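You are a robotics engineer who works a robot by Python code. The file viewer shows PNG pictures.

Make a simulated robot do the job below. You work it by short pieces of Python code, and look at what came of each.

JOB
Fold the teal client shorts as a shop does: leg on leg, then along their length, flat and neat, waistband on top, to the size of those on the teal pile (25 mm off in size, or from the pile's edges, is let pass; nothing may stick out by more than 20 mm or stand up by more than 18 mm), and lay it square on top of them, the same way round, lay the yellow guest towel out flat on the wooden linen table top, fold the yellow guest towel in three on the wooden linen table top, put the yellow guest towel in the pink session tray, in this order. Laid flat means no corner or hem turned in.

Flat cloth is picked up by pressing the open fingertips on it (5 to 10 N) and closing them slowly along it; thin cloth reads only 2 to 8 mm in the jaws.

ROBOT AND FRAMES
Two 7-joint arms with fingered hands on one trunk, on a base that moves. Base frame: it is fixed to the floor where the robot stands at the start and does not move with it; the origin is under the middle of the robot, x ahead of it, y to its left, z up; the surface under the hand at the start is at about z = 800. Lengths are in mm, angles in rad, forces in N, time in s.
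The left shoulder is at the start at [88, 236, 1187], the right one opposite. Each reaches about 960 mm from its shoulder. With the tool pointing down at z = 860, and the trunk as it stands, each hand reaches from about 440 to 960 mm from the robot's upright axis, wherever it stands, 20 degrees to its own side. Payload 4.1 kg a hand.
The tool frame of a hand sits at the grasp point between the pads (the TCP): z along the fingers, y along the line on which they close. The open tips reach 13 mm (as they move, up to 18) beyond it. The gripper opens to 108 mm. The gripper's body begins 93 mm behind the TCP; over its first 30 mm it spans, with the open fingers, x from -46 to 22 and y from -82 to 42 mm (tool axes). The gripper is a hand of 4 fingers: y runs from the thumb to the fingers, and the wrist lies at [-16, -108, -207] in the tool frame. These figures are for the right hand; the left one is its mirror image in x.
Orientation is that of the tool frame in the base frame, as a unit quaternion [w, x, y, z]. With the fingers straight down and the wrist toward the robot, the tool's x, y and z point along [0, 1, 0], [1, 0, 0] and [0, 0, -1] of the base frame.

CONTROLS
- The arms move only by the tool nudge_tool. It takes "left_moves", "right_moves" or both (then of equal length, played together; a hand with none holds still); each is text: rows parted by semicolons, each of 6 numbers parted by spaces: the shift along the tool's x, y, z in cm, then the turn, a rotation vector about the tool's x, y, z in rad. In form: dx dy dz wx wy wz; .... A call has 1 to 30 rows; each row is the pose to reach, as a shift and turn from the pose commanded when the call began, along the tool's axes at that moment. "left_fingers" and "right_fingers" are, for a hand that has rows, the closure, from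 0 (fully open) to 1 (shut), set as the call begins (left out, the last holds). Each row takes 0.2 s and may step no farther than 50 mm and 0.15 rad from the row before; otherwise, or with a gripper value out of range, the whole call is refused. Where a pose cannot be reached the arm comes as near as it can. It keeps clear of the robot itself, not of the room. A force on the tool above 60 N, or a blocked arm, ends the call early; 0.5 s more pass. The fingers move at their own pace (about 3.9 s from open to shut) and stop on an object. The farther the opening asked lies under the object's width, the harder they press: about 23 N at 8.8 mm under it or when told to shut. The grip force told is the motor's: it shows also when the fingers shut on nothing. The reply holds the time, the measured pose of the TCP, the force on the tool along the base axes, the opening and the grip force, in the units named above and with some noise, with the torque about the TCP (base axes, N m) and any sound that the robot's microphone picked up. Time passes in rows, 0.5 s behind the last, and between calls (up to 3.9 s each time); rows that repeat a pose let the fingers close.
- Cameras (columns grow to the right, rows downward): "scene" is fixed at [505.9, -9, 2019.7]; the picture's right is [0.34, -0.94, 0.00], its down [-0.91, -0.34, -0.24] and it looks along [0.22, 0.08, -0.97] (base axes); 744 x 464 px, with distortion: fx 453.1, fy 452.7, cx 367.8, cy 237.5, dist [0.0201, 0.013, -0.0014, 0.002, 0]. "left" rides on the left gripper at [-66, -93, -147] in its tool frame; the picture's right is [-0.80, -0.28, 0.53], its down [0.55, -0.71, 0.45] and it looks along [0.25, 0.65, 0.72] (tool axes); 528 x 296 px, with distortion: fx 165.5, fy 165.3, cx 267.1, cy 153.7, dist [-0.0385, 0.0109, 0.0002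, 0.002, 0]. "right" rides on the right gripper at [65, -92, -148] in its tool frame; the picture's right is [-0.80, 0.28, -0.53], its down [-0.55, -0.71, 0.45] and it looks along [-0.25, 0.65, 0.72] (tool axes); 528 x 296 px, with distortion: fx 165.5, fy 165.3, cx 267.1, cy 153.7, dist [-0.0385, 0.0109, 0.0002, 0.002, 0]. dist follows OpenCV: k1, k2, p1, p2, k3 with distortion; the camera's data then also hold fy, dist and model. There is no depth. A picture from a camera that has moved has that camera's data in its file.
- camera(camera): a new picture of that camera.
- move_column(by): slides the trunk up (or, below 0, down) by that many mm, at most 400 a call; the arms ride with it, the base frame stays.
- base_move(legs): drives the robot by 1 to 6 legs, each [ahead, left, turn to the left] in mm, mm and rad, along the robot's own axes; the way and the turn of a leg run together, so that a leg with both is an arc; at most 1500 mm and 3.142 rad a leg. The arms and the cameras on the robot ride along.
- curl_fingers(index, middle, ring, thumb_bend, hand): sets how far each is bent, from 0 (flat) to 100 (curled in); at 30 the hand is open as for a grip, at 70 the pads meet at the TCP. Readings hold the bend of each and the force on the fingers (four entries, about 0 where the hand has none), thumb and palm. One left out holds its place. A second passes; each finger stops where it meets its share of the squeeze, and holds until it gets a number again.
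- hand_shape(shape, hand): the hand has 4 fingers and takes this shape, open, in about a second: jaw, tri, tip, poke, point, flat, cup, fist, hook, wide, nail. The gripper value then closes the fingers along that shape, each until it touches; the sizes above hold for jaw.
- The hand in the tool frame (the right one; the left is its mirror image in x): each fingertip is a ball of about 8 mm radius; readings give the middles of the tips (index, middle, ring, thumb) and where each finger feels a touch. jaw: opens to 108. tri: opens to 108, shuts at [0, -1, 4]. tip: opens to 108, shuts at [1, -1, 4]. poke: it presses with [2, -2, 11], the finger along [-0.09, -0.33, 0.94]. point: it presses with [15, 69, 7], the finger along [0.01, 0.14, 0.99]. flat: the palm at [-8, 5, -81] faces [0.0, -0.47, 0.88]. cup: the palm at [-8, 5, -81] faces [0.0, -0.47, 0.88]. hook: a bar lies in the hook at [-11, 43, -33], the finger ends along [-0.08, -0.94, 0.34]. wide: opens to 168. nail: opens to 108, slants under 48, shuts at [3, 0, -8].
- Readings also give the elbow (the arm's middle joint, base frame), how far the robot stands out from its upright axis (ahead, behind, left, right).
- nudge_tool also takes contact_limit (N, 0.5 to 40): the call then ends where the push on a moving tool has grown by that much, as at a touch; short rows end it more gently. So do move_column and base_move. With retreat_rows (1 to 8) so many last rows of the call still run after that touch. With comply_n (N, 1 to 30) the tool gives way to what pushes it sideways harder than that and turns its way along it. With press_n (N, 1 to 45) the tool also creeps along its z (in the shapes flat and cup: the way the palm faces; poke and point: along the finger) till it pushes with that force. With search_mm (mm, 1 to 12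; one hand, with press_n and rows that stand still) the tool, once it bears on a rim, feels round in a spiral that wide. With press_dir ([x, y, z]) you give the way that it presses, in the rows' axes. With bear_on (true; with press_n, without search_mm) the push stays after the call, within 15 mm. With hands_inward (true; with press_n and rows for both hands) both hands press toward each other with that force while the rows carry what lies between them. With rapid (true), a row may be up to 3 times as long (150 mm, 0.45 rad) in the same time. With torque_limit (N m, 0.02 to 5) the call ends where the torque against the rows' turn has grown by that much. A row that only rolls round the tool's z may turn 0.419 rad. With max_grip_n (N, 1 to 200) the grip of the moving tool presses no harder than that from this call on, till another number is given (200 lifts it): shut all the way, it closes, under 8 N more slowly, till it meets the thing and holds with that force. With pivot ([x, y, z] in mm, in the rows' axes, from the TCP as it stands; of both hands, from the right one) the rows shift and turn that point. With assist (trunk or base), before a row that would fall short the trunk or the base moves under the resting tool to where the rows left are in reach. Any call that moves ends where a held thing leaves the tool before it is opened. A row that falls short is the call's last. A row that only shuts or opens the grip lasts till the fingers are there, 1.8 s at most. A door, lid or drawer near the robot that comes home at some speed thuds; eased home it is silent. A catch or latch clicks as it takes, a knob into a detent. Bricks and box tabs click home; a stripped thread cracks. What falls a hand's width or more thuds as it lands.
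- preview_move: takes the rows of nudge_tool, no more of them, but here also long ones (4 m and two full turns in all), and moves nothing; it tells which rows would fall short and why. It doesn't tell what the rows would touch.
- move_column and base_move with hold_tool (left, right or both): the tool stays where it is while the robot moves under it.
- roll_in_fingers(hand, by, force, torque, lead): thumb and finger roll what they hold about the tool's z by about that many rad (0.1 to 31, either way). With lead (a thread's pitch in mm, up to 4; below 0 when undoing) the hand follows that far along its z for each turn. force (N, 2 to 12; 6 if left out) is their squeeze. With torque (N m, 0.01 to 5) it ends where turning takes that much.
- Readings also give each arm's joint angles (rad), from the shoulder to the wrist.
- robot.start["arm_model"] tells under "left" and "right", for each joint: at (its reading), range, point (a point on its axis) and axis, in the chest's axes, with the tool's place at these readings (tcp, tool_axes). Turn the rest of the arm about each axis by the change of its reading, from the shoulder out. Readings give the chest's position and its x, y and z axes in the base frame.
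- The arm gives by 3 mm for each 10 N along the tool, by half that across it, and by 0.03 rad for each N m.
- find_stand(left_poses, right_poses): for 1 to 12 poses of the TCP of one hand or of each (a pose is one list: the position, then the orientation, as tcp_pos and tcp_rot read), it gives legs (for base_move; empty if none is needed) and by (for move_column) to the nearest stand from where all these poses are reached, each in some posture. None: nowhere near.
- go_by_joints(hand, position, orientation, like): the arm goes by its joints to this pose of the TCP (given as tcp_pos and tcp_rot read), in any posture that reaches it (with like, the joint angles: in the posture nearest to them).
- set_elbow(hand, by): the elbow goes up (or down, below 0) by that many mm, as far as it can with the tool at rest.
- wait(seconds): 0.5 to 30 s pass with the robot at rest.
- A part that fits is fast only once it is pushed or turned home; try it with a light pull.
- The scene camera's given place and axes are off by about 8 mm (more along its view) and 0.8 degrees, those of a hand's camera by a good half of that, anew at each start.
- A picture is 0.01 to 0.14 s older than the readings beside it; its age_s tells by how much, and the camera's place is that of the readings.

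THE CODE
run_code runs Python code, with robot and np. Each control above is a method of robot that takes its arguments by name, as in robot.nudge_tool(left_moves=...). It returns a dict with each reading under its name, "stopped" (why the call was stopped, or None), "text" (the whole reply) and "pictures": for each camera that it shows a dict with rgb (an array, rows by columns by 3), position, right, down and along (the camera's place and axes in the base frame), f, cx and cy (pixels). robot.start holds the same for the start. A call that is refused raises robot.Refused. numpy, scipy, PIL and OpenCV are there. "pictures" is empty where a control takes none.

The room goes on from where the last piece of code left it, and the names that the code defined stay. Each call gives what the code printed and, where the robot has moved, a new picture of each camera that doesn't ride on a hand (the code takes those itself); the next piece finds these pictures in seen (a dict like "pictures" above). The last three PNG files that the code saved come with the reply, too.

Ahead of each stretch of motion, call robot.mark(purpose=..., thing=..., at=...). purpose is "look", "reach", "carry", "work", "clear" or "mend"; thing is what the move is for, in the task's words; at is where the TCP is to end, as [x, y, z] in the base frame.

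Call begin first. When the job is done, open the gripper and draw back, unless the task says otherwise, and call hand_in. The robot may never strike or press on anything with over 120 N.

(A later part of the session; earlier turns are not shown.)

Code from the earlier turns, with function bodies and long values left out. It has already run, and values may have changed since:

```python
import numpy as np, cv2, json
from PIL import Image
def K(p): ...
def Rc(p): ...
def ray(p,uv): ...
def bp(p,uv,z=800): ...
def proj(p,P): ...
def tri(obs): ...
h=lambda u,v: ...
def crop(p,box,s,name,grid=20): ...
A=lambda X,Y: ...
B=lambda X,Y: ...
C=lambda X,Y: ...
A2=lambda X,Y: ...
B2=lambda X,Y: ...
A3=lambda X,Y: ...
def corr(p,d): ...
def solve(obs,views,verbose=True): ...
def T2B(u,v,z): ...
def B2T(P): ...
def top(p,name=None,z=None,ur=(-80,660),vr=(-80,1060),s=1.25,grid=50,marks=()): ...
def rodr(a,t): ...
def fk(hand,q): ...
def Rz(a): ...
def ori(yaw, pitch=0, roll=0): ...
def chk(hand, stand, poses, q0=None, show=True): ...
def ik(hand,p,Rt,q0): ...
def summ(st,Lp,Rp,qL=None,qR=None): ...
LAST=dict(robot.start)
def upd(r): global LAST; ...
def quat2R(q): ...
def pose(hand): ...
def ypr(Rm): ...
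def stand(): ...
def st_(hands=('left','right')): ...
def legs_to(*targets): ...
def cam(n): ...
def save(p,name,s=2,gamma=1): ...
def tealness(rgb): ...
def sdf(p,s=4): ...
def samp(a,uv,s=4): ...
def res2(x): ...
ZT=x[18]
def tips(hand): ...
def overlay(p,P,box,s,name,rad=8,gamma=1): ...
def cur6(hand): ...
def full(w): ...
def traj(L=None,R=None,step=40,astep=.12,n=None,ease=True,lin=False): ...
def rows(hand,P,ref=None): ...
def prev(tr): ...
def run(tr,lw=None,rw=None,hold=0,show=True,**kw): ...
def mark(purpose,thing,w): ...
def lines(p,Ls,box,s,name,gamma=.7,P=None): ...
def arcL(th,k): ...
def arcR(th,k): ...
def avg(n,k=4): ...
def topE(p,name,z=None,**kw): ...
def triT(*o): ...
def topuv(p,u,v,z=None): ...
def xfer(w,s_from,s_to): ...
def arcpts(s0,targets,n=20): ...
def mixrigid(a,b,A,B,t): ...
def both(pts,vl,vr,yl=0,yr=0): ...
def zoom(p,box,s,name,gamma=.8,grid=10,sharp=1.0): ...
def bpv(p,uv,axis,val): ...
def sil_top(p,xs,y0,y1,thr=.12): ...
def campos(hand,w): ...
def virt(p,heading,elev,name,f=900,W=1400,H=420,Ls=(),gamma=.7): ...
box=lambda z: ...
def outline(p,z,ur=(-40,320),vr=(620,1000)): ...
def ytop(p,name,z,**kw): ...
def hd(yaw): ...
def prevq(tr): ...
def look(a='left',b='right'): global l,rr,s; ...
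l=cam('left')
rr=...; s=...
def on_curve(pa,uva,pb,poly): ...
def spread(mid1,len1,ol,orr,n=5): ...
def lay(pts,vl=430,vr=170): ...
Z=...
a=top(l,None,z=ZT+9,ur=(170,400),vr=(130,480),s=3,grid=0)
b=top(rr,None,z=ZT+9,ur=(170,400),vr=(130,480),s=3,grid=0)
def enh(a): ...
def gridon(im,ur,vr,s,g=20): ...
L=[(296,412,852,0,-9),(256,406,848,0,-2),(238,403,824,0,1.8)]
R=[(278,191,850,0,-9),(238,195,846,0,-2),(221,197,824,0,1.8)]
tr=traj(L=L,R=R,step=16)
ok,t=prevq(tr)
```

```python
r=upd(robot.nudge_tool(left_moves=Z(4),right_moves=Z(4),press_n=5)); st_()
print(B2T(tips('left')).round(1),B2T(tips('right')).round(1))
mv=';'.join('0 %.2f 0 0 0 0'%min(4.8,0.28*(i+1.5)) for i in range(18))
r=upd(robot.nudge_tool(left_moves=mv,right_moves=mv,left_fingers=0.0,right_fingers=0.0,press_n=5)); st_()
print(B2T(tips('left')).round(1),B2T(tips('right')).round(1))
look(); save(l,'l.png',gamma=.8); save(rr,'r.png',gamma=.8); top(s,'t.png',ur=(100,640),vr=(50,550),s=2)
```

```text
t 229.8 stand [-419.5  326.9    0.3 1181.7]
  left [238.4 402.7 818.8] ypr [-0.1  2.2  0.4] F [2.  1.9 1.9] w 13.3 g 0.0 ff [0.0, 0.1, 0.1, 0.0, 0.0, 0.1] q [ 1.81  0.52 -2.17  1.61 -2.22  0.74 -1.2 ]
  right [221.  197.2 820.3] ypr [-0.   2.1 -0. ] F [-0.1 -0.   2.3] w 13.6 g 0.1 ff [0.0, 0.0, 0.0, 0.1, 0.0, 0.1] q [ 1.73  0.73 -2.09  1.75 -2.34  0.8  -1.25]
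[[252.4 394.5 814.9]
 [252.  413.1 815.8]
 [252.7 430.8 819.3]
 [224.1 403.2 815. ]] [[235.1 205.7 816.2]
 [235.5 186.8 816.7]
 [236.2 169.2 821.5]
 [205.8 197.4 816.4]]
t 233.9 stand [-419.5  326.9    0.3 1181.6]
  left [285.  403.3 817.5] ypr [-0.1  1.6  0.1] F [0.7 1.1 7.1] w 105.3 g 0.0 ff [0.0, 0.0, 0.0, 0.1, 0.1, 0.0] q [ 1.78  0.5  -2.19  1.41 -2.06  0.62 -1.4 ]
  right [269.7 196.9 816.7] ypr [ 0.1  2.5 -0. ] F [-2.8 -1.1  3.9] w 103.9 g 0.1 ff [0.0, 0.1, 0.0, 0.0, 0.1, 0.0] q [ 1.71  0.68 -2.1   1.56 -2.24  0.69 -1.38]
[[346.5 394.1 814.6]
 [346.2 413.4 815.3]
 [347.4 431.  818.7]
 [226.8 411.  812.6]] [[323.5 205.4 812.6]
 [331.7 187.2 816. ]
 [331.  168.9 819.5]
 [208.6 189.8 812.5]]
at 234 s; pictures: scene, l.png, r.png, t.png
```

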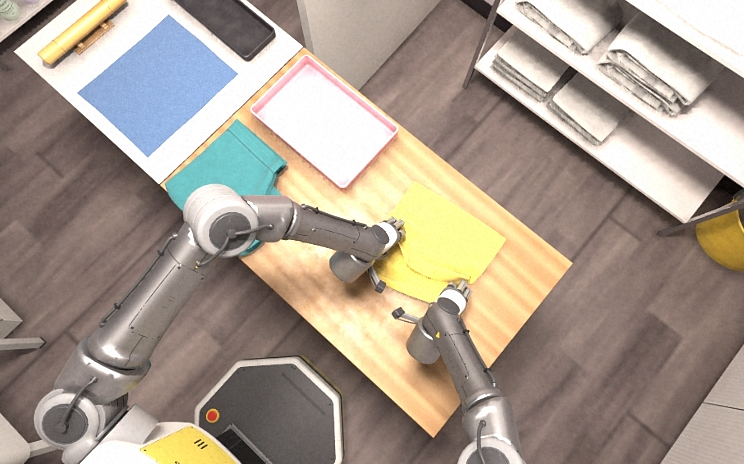

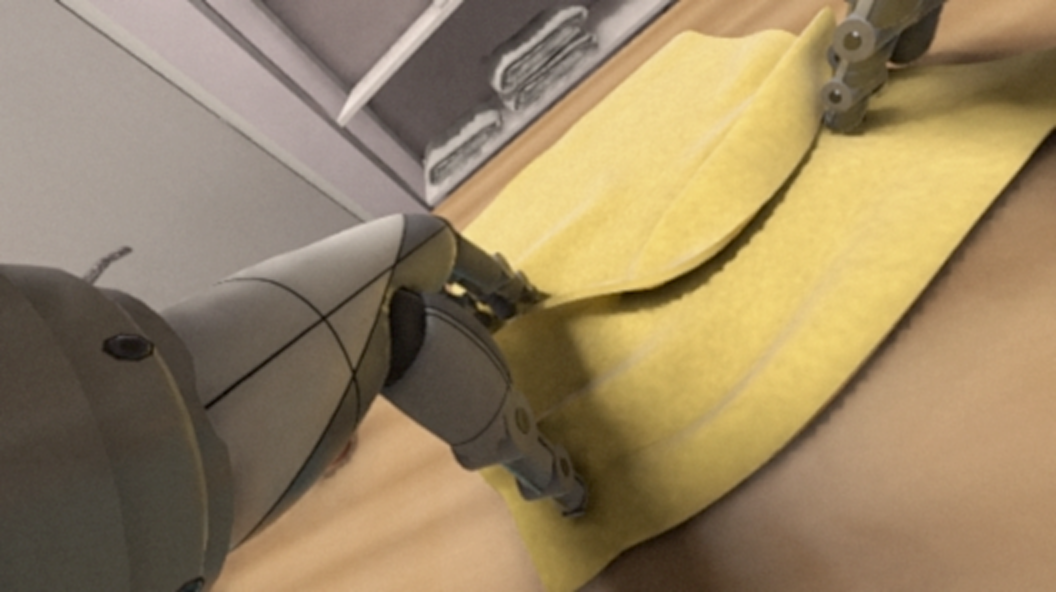

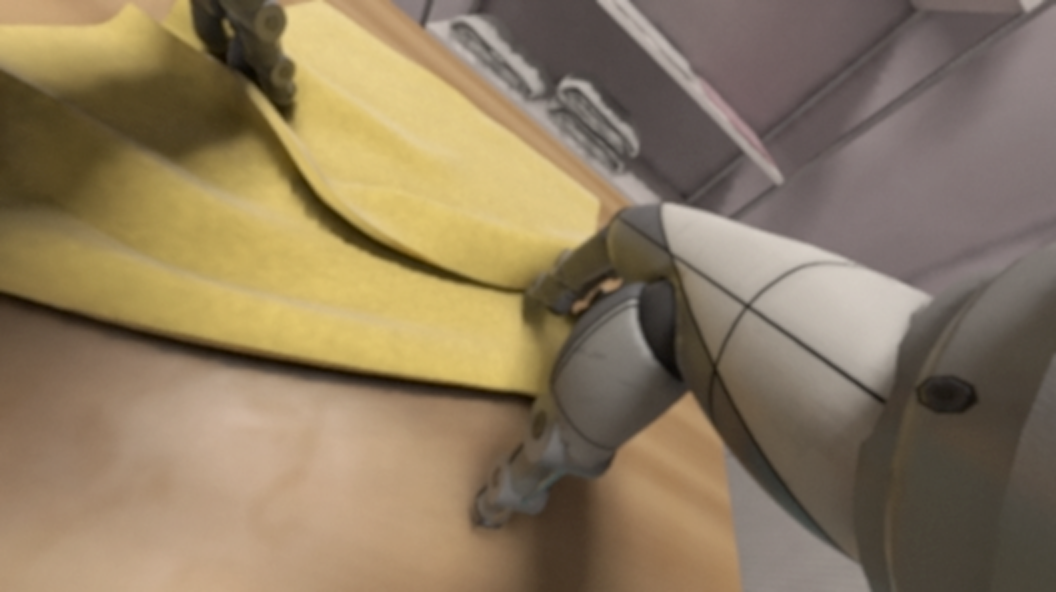

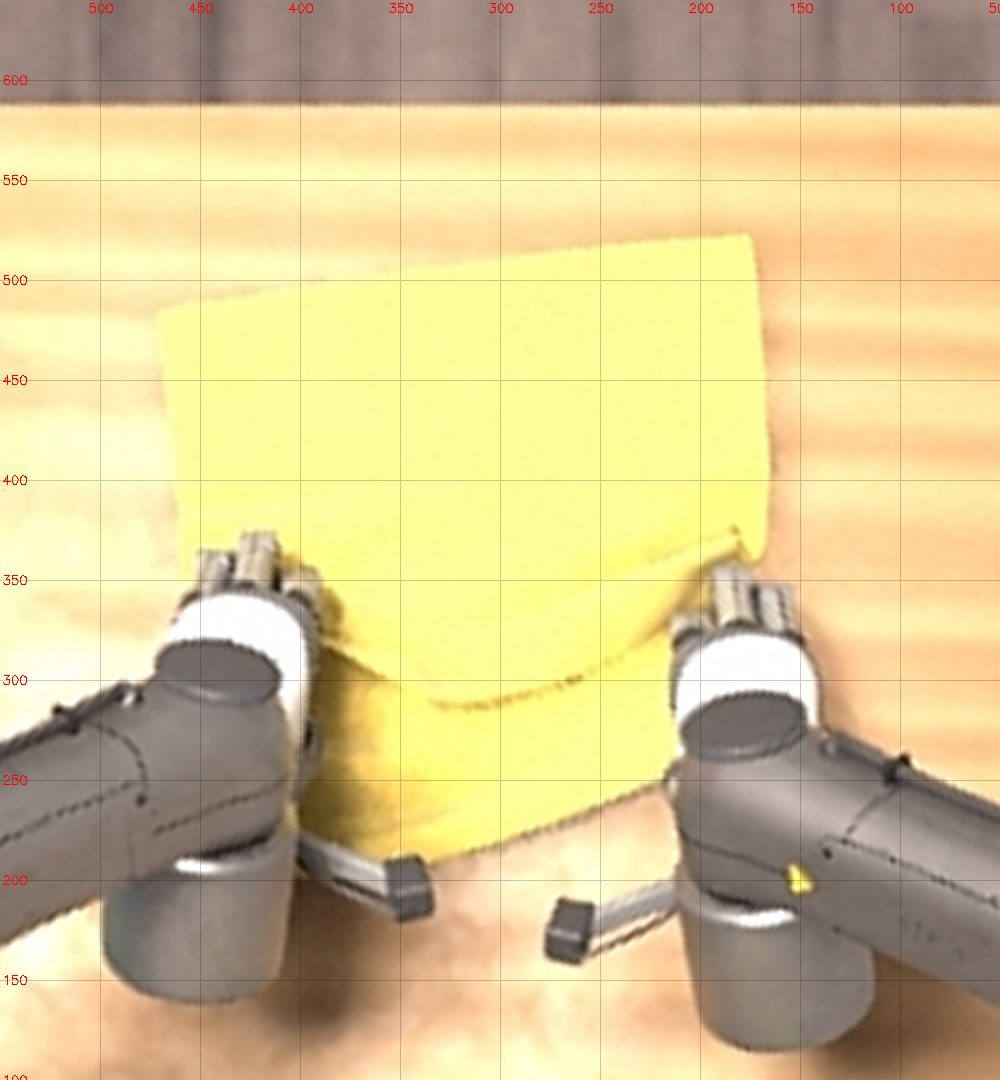

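```python
zoom(l,(330,0,500,110),6,'zl.png',gamma=.8,sharp=1.2); zoom(rr,(20,0,190,110),6,'zr.png',gamma=.8,sharp=1.2); zoom(s,(370,190,510,320),8,'zs.png',gamma=1.6)
```

```text
at 234 s; pictures: zl.png, zr.png, zs.png
```

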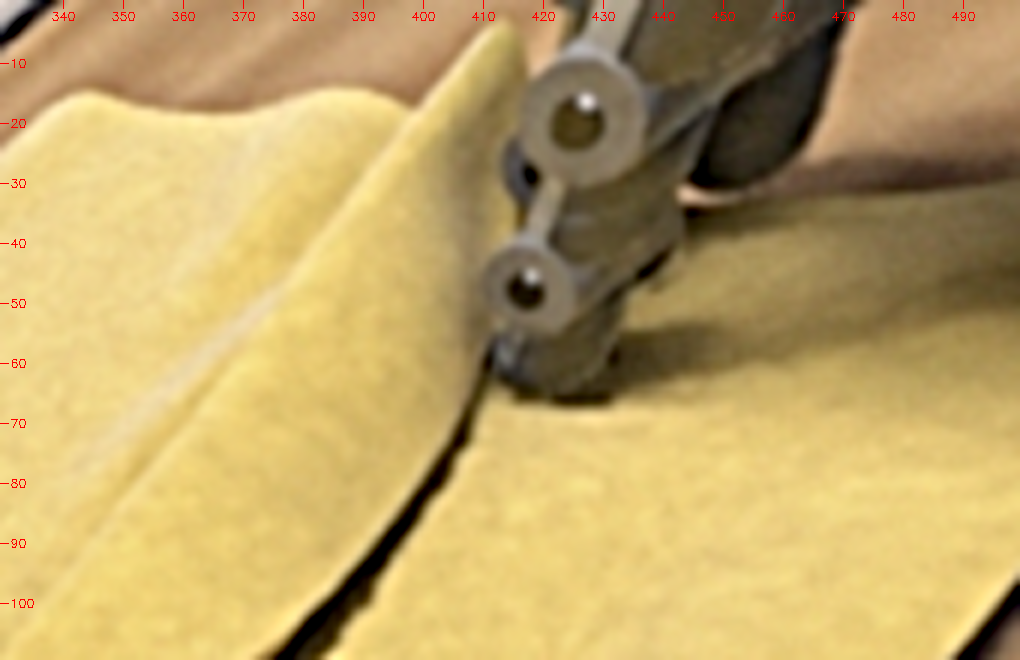

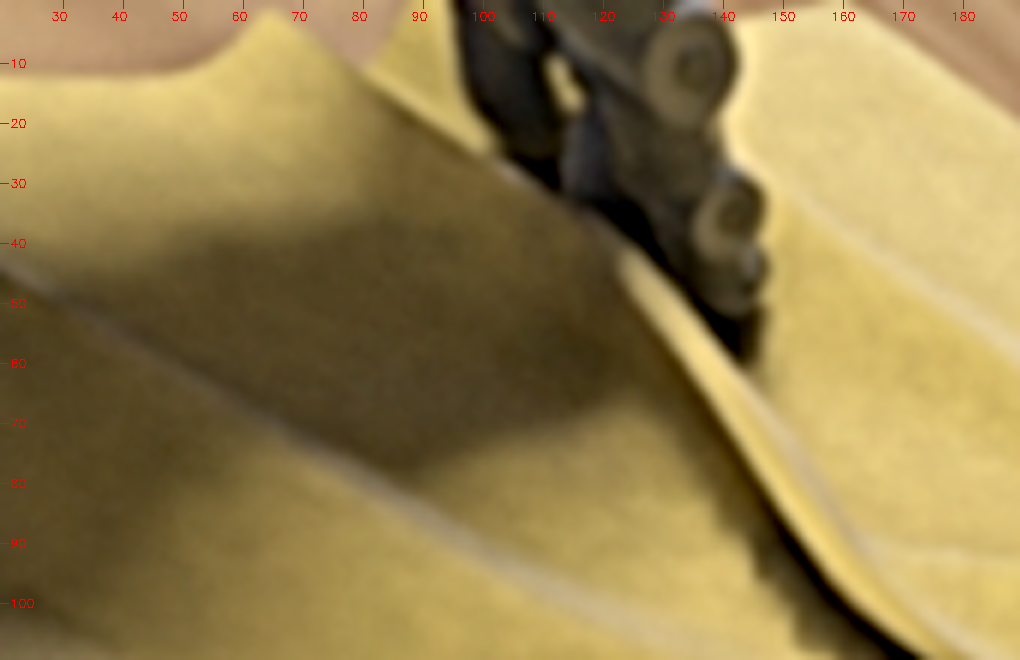

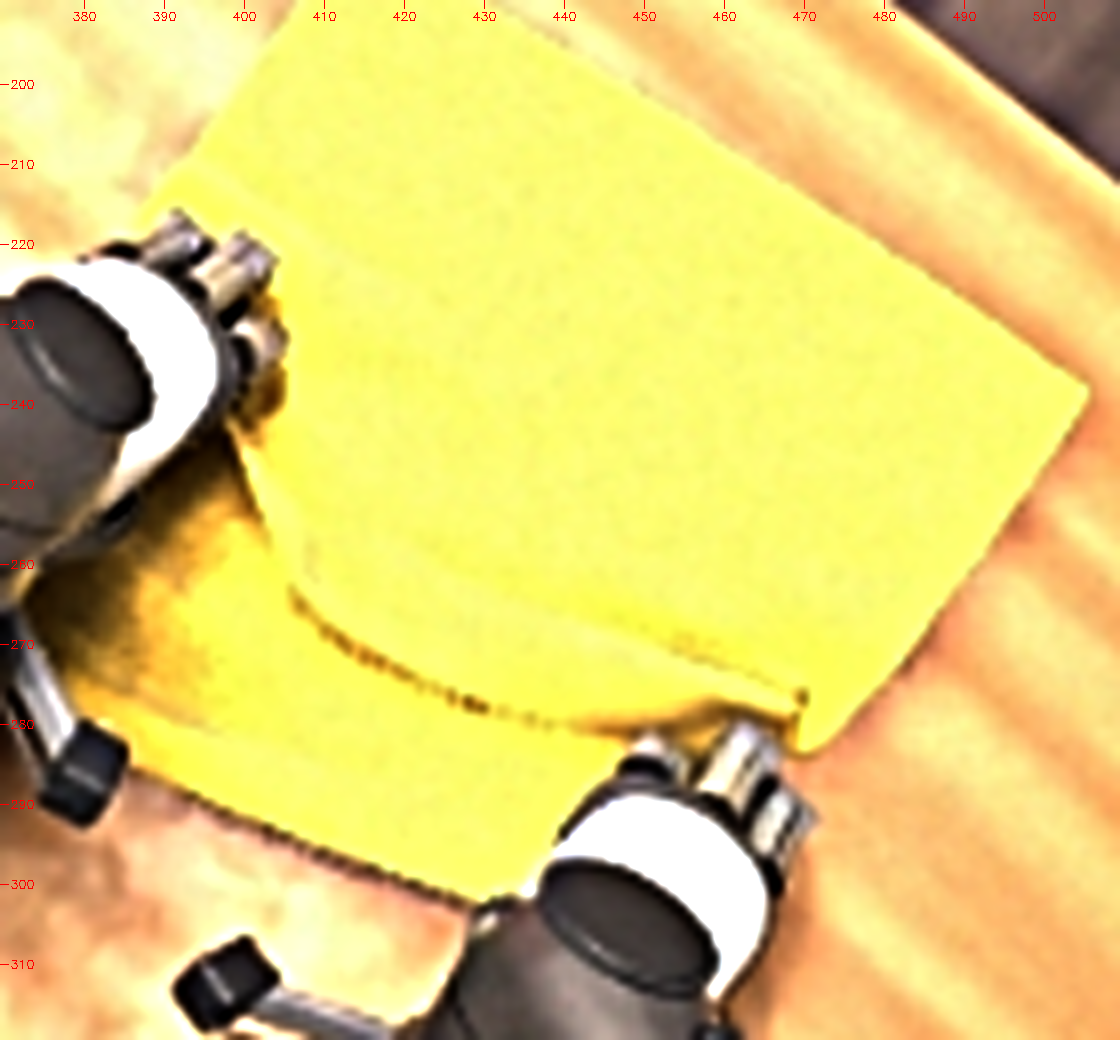

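```python
zoom(l,(210,110,370,230),7,'zl.png',gamma=.7,sharp=1.5)
TL=B2T(tips('left')); print(TL.round(1))
print('tips in right cam',proj(rr,tips('left')).round(1)); print('tips in left cam',proj(l,tips('left')).round(1))
print('cams',B2T(l['position']).round(0),B2T(rr['position']).round(0))
pr=[(65,2),(80,12),(100,25),(112,33),(123,42),(130,52),(140,68),(150,84),(160,98),(170,108)]
for q in pr:
    print(q,[bpv(rr,[q],2,z)[0].round(0)[:2].tolist() for z in (810,820,830,840)])
pl=[(250,160),(258,157),(270,152),(285,149),(300,146),(320,144),(340,138)]
for q in pl:
    print('L',q,[bpv(l,[q],2,z)[0].round(0)[:2].tolist() for z in (810,820,830,840)])
```

```text
[[346.5 394.1 814.6]
 [346.2 413.4 815.3]
 [347.4 431.  818.7]
 [226.8 411.  812.6]]
tips in right cam [[138.6  46.1]
 [121.4  33.7]
 [105.4  18.4]
 [-61.4  70.6]]
tips in left cam [[264.2 146.9]
 [252.8 154.8]
 [241.2 160. ]
 [284.5 247.2]]
cams [191. 340. 963.] [175. 257. 960.]
(65, 2) [[341.0, 465.0], [330.0, 451.0], [319.0, 437.0], [308.0, 424.0]]
(80, 12) [[342.0, 453.0], [331.0, 440.0], [320.0, 427.0], [309.0, 413.0]]
(100, 25) [[343.0, 434.0], [332.0, 423.0], [321.0, 411.0], [310.0, 399.0]]
(112, 33) [[344.0, 422.0], [333.0, 411.0], [321.0, 400.0], [310.0, 389.0]]
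(123, 42) [[342.0, 409.0], [331.0, 398.0], [320.0, 388.0], [309.0, 378.0]]
(130, 52) [[335.0, 395.0], [325.0, 386.0], [314.0, 376.0], [303.0, 367.0]]
(140, 68) [[323.0, 374.0], [313.0, 366.0], [303.0, 358.0], [294.0, 350.0]]
(150, 84) [[312.0, 353.0], [303.0, 347.0], [294.0, 340.0], [284.0, 334.0]]
(160, 98) [[303.0, 335.0], [295.0, 330.0], [286.0, 325.0], [277.0, 320.0]]
(170, 108) [[299.0, 321.0], [291.0, 317.0], [282.0, 313.0], [274.0, 308.0]]
L (250, 160) [[346.0, 422.0], [336.0, 417.0], [326.0, 412.0], [316.0, 406.0]]
L (258, 157) [[342.0, 409.0], [332.0, 405.0], [322.0, 400.0], [312.0, 396.0]]
L (270, 152) [[337.0, 391.0], [327.0, 387.0], [318.0, 384.0], [308.0, 381.0]]
L (285, 149) [[327.0, 371.0], [318.0, 369.0], [309.0, 367.0], [300.0, 365.0]]
L (300, 146) [[317.0, 353.0], [309.0, 352.0], [301.0, 352.0], [292.0, 351.0]]
L (320, 144) [[304.0, 334.0], [297.0, 334.0], [289.0, 334.0], [282.0, 335.0]]
L (340, 138) [[296.0, 314.0], [290.0, 316.0], [283.0, 317.0], [276.0, 319.0]]
at 234 s; pictures: zl.png
```

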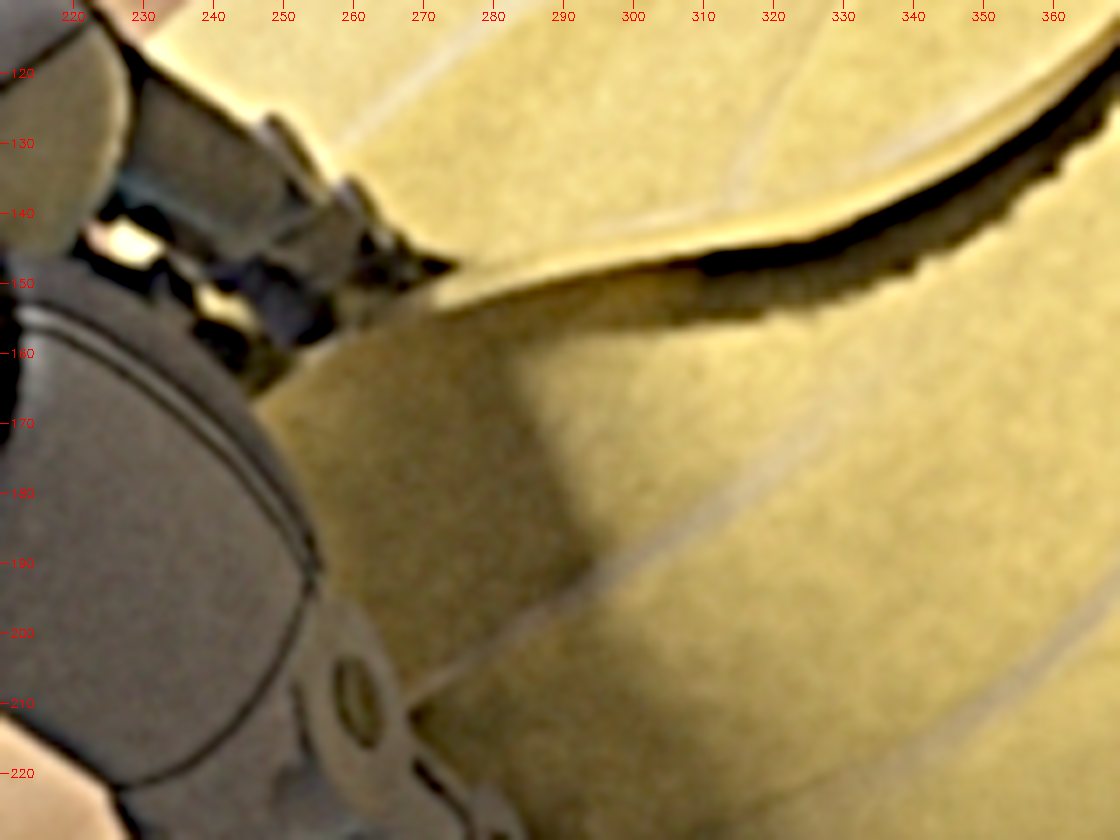

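```python
a=cur6('left'); b=cur6('right'); N=20
Lr=[];Rr=[]
for i in range(1,N+1):
    t=0.2*i+0.15; w=max(0,105-27.7*t); f=min(1,i/18)
    p=1.6+(-12-1.6)*min(1,i/3); y=w/2+8 if w>6 else 3+w*8/6
    fu=346.5+(311-346.5)*f; fz=815.5-1.0*f; pr_=np.radians(p)
    Lr.append((fu-(y*np.cos(pr_)+4*np.sin(pr_)),403.3+(416-403.3)*min(1,i/10),fz-(y*np.sin(pr_)-4*np.cos(pr_)),0,p,0))
    g=min(1,i/9); g=g*g*(3-2*g)
    Rr.append((b[0]-45*g**2,b[1]-10*g**2,b[2]+2+75*g,0,2.5+6*g,0))
tr={'left':np.array(Lr),'right':np.array(Rr)}
print(tr['left'].round(1)[::2])
ok,t=prevq(tr); print(ok,t)
if ok:
    mark('mend','yellow guest towel',Lr[-1])
    r=run(tr,lw=0,rw=70)
    print(B2T(tips('left')).round(1))
    look(); save(l,'l.png',gamma=.8); save(rr,'r.png',gamma=.8); zoom(l,(220,130,380,250),6,'zl.png',gamma=.7)
```

```text
[[289.2 404.6 822.3   0.   -2.9   0. ]
 [292.4 407.1 829.7   0.  -12.    0. ]
 [293.9 409.6 828.4   0.  -12.    0. ]
 [295.3 412.2 827.1   0.  -12.    0. ]
 [296.8 414.7 825.9   0.  -12.    0. ]
 [298.3 416.  824.6   0.  -12.    0. ]
 [299.8 416.  823.4   0.  -12.    0. ]
 [301.2 416.  822.1   0.  -12.    0. ]
 [302.7 416.  820.8   0.  -12.    0. ]
 [308.9 416.  819.    0.  -12.    0. ]]
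True every row is in reach
t 238.5 stand [-419.5  326.9    0.3 1182.1]
  left [311.1 415.4 819. ] ypr [ -0.  -11.3  -0.2] F [1.3 1.3 5. ] w 0.0 g 0.0 ff [0.0, 0.0, 0.1, 0.1, 0.1, 0.1] q [ 1.64  0.56 -2.04  1.11 -1.49  0.68 -2.17]
  right [225.1 187.1 892.3] ypr [-0.1  7.9 -0. ] F [-0.2 -0.2 -0.3] w 72.8 g 0.0 ff [0.0, 0.0, 0.0, 0.0, 0.0, 0.0] q [ 1.83  0.83 -2.06  1.88 -2.37  0.89 -1.23]
[[326.  406.2 810.3]
 [312.9 424.7 812.9]
 [310.7 442.3 817.8]
 [297.2 415.2 816.1]]
at 240 s; pictures: scene, l.png, r.png, zl.png
```

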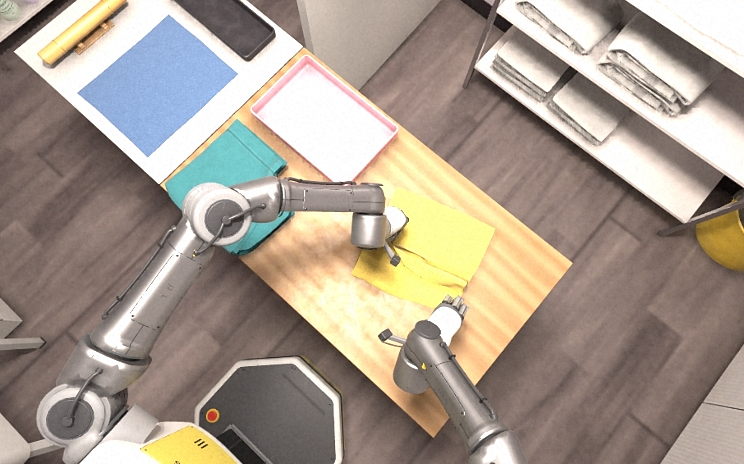

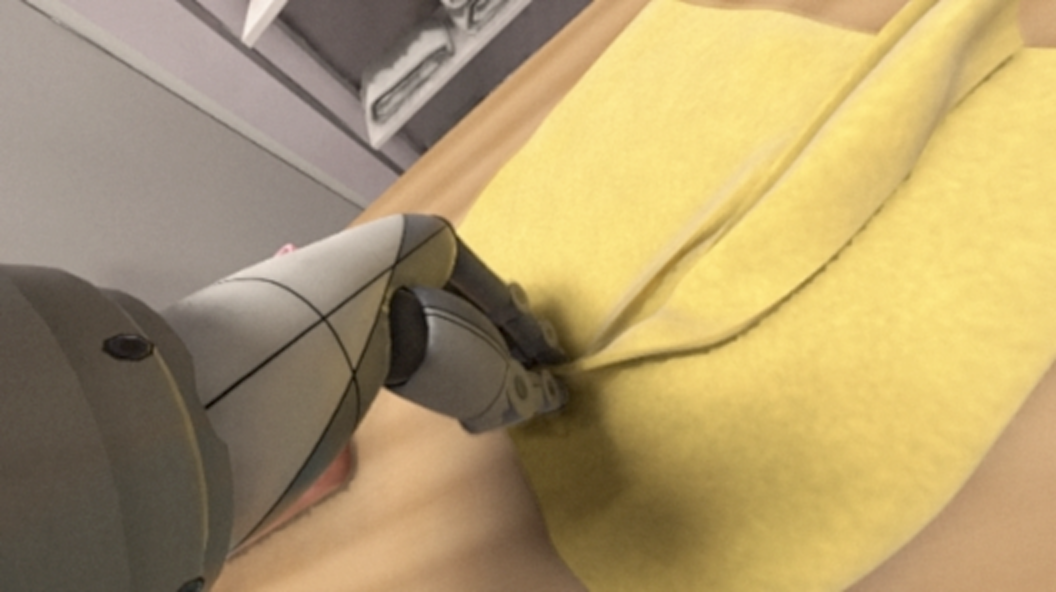

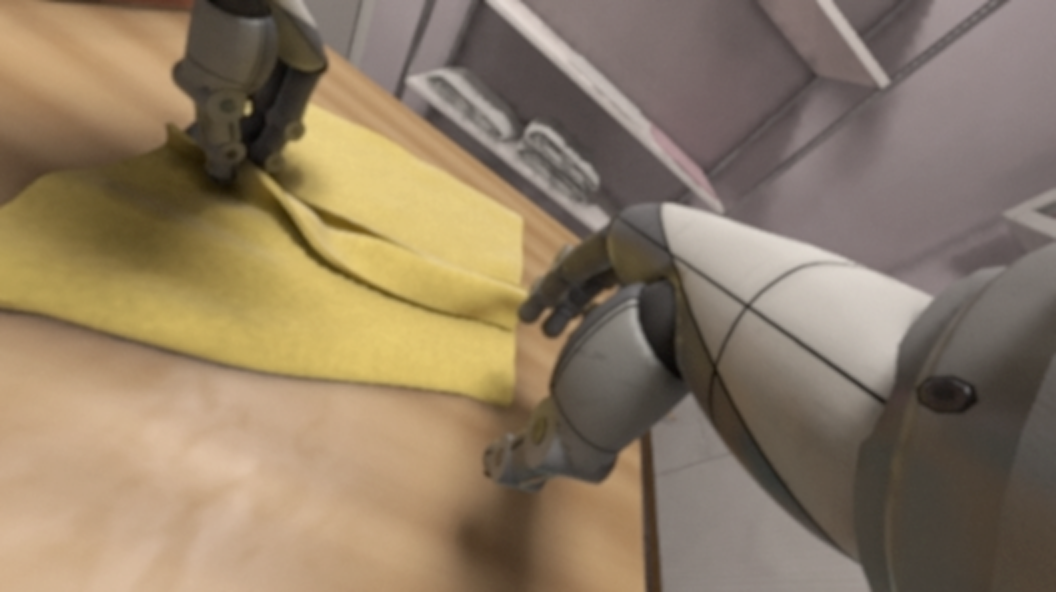

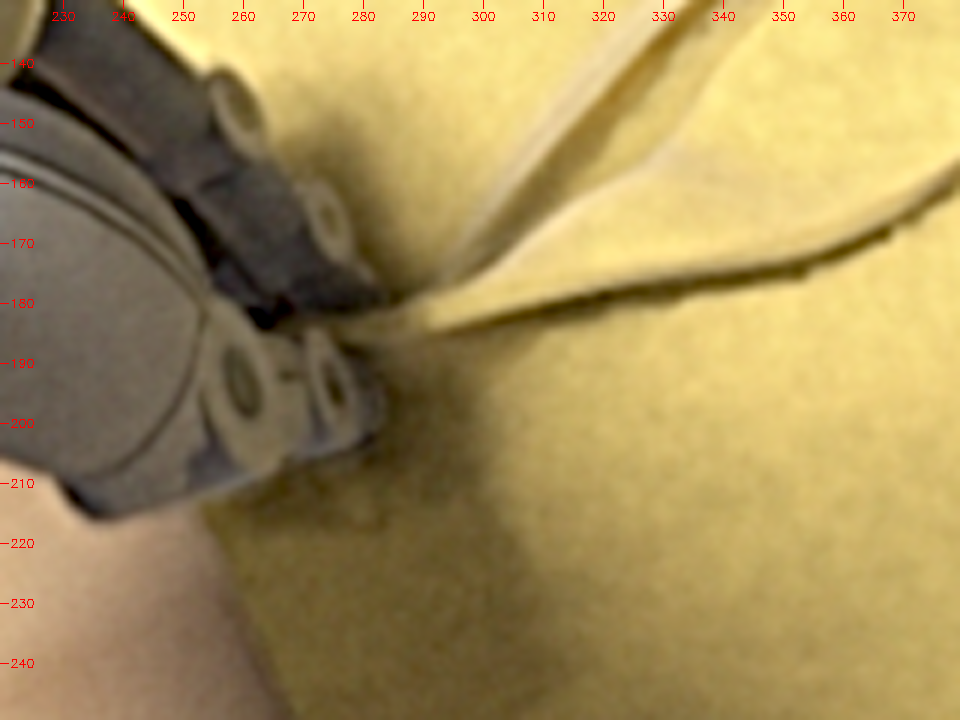

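```python
tr={'left':np.array([(311,415.5,z,0,p,0) for z,p in [(823,-11),(827,-11),(831,-10),(836,-9),(846,-7),(862,-4),(882,-1),(902,2),(915,4)]])}
r=run(tr,lw=0)
print(B2T(tips('left')).round(1), LAST['left_fingertips'])
look(); save(l,'l.png',gamma=.8); save(rr,'r.png',gamma=.8); zoom(l,(220,130,380,250),6,'zl.png',gamma=.7)
```

```text
t 242.3 stand [-419.5  326.9    0.3 1182.7]
  left [310.7 415.3 913.5] ypr [-0.2  3.5  0.2] F [ 2.3  1.9 -1.7] w 0.0 g 23.3 ff [0.0, 0.0, 0.0, 0.0, 0.0, 0.0] q [ 1.9   0.62 -2.15  1.44 -1.88  0.64 -1.63]
[[317.1 406.  908.9]
 [314.  424.7 908.1]
 [310.6 442.2 912.5]
 [300.7 414.1 909.4]] [[-9.3, 6.2, 5.0], [9.4, 3.0, 5.6], [26.9, -0.2, 1.1], [-1.3, -10.2, 3.5]]
at 242 s; pictures: scene, l.png, r.png, zl.png
```

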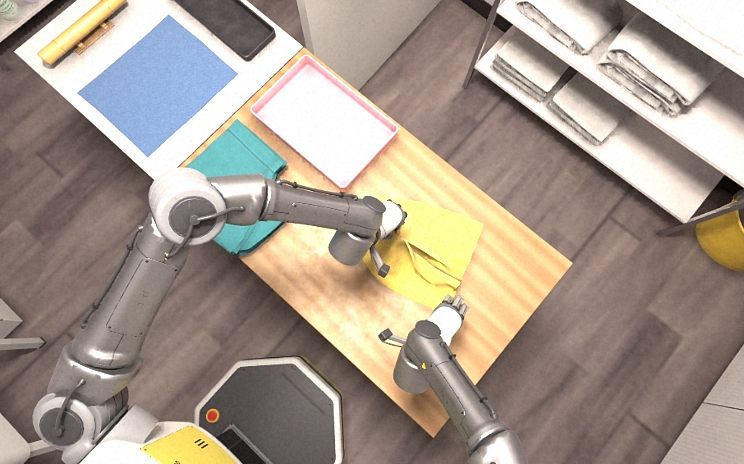

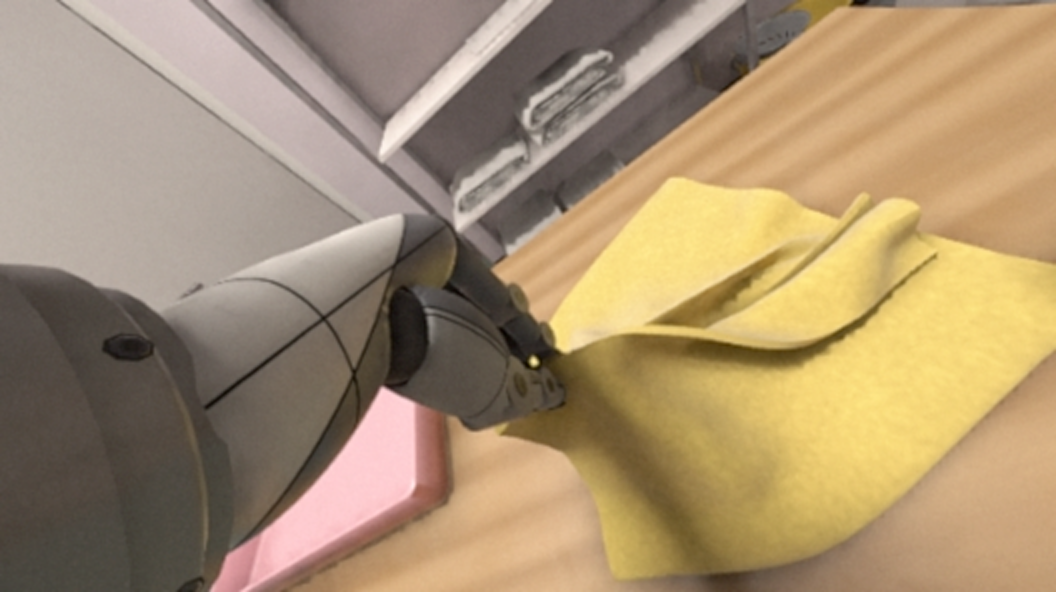

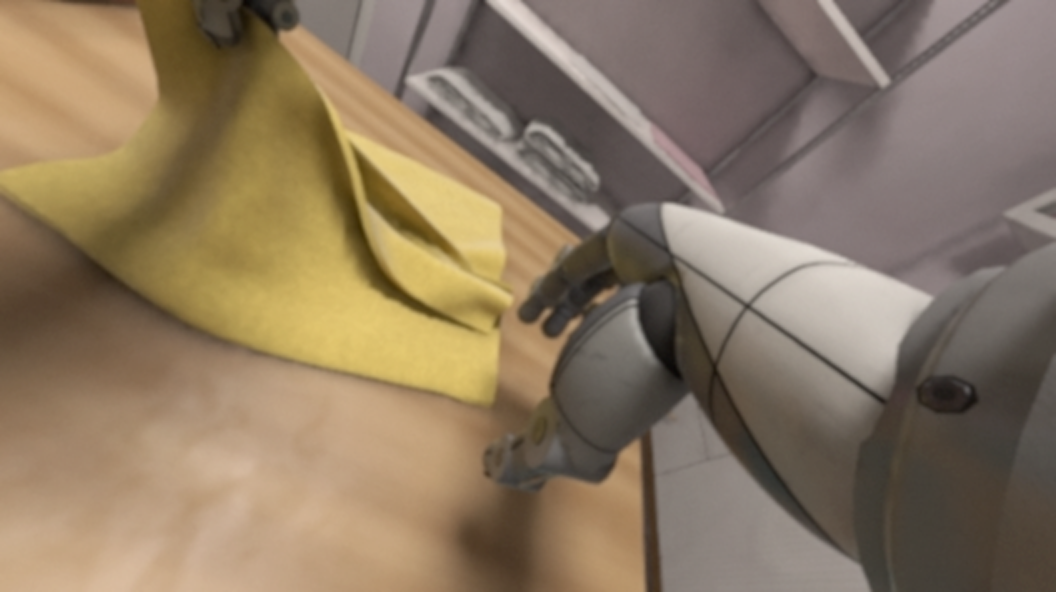

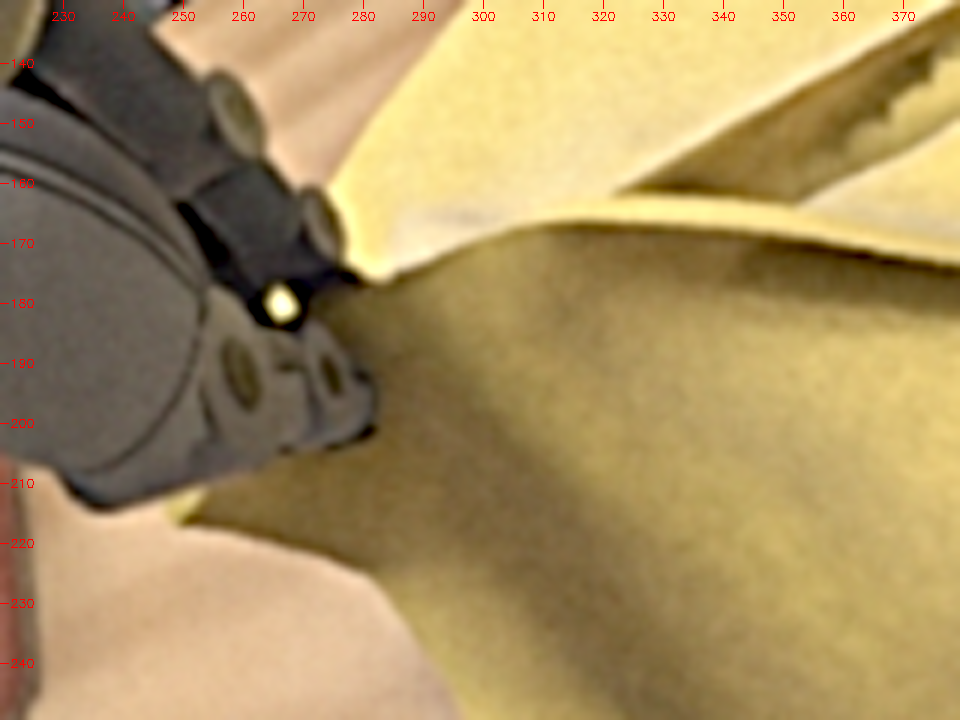

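```python
zoom(s,(345,175,505,320),7,'zs.png',gamma=1.8); zoom(rr,(60,0,270,190),5,'zr.png',gamma=.7,sharp=1.5); top(s,'t.png',ur=(100,640),vr=(50,600),s=1.8)
print(LAST['left_bend'])
```

```text
[69.0, 71.0, 72.0, 70.0]
at 242 s; pictures: zs.png, zr.png, t.png
```

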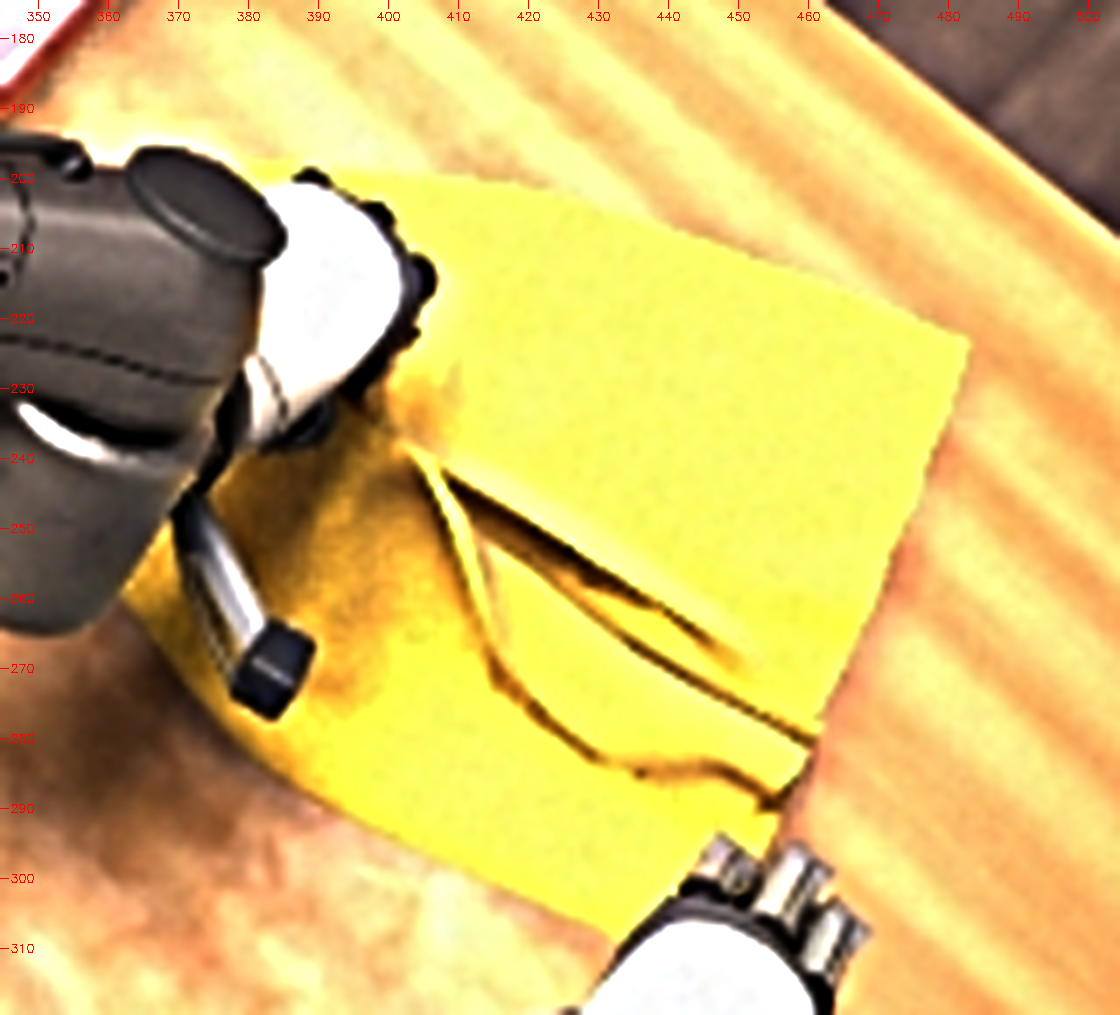

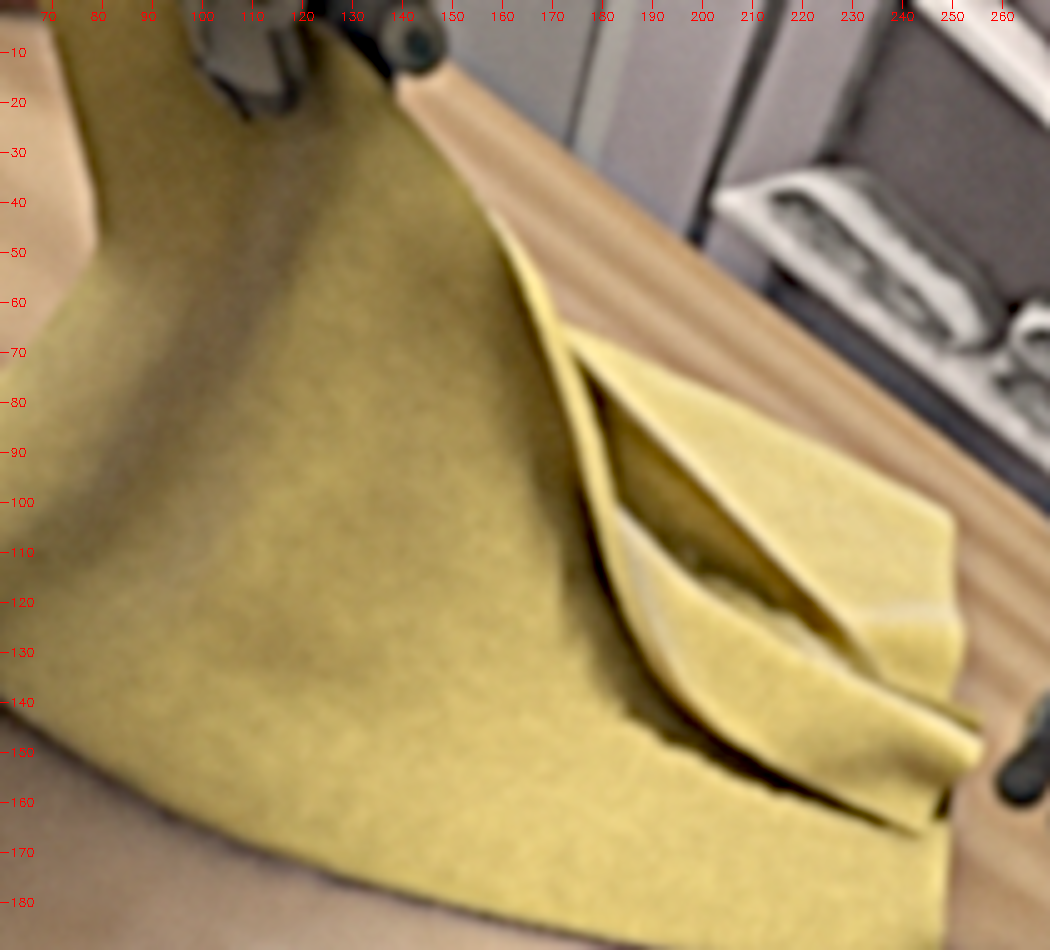

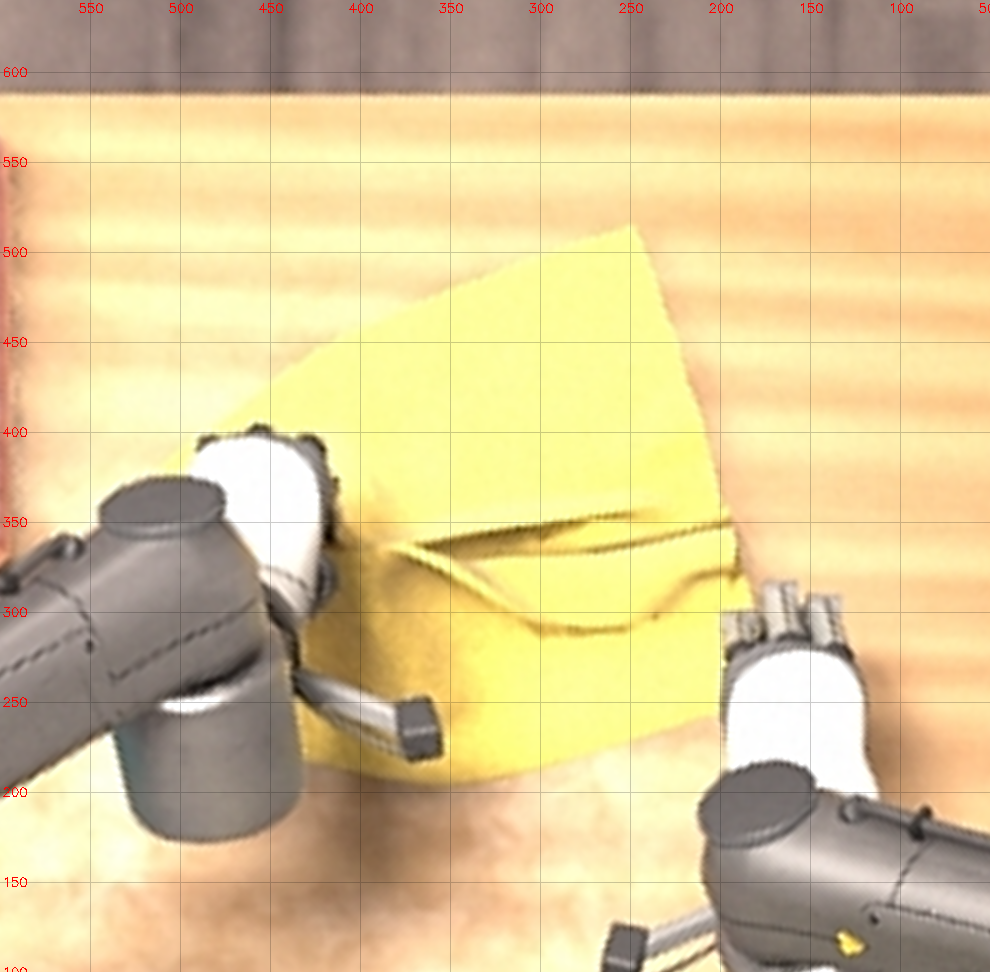

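```python
r=upd(robot.curl_fingers(index=56,hand='left')); st_(('left',))
print(LAST['left_fingertips'],LAST['left_bend'])
look(); save(l,'l.png',gamma=.8); save(rr,'r.png',gamma=.8); zoom(s,(345,175,505,320),7,'zs.png',gamma=1.8)
```

```text
t 243.6 stand [-419.5  326.9    0.3 1182.8]
  left [310.4 415.4 913.6] ypr [-0.2  3.5  0.2] F [ 2.4  2.  -1.3] w 10.5 g 0.0 ff [0.0, 0.1, 0.0, 0.0, 0.0, 0.0] q [ 1.9   0.62 -2.15  1.44 -1.88  0.64 -1.63]
[[-8.7, 29.2, 5.0], [10.4, 7.6, 7.7], [26.9, -0.2, 1.1], [-3.2, 3.8, -0.2]] [53.0, 67.0, 72.0, 71.0]
at 244 s; pictures: scene, l.png, r.png, zs.png
```

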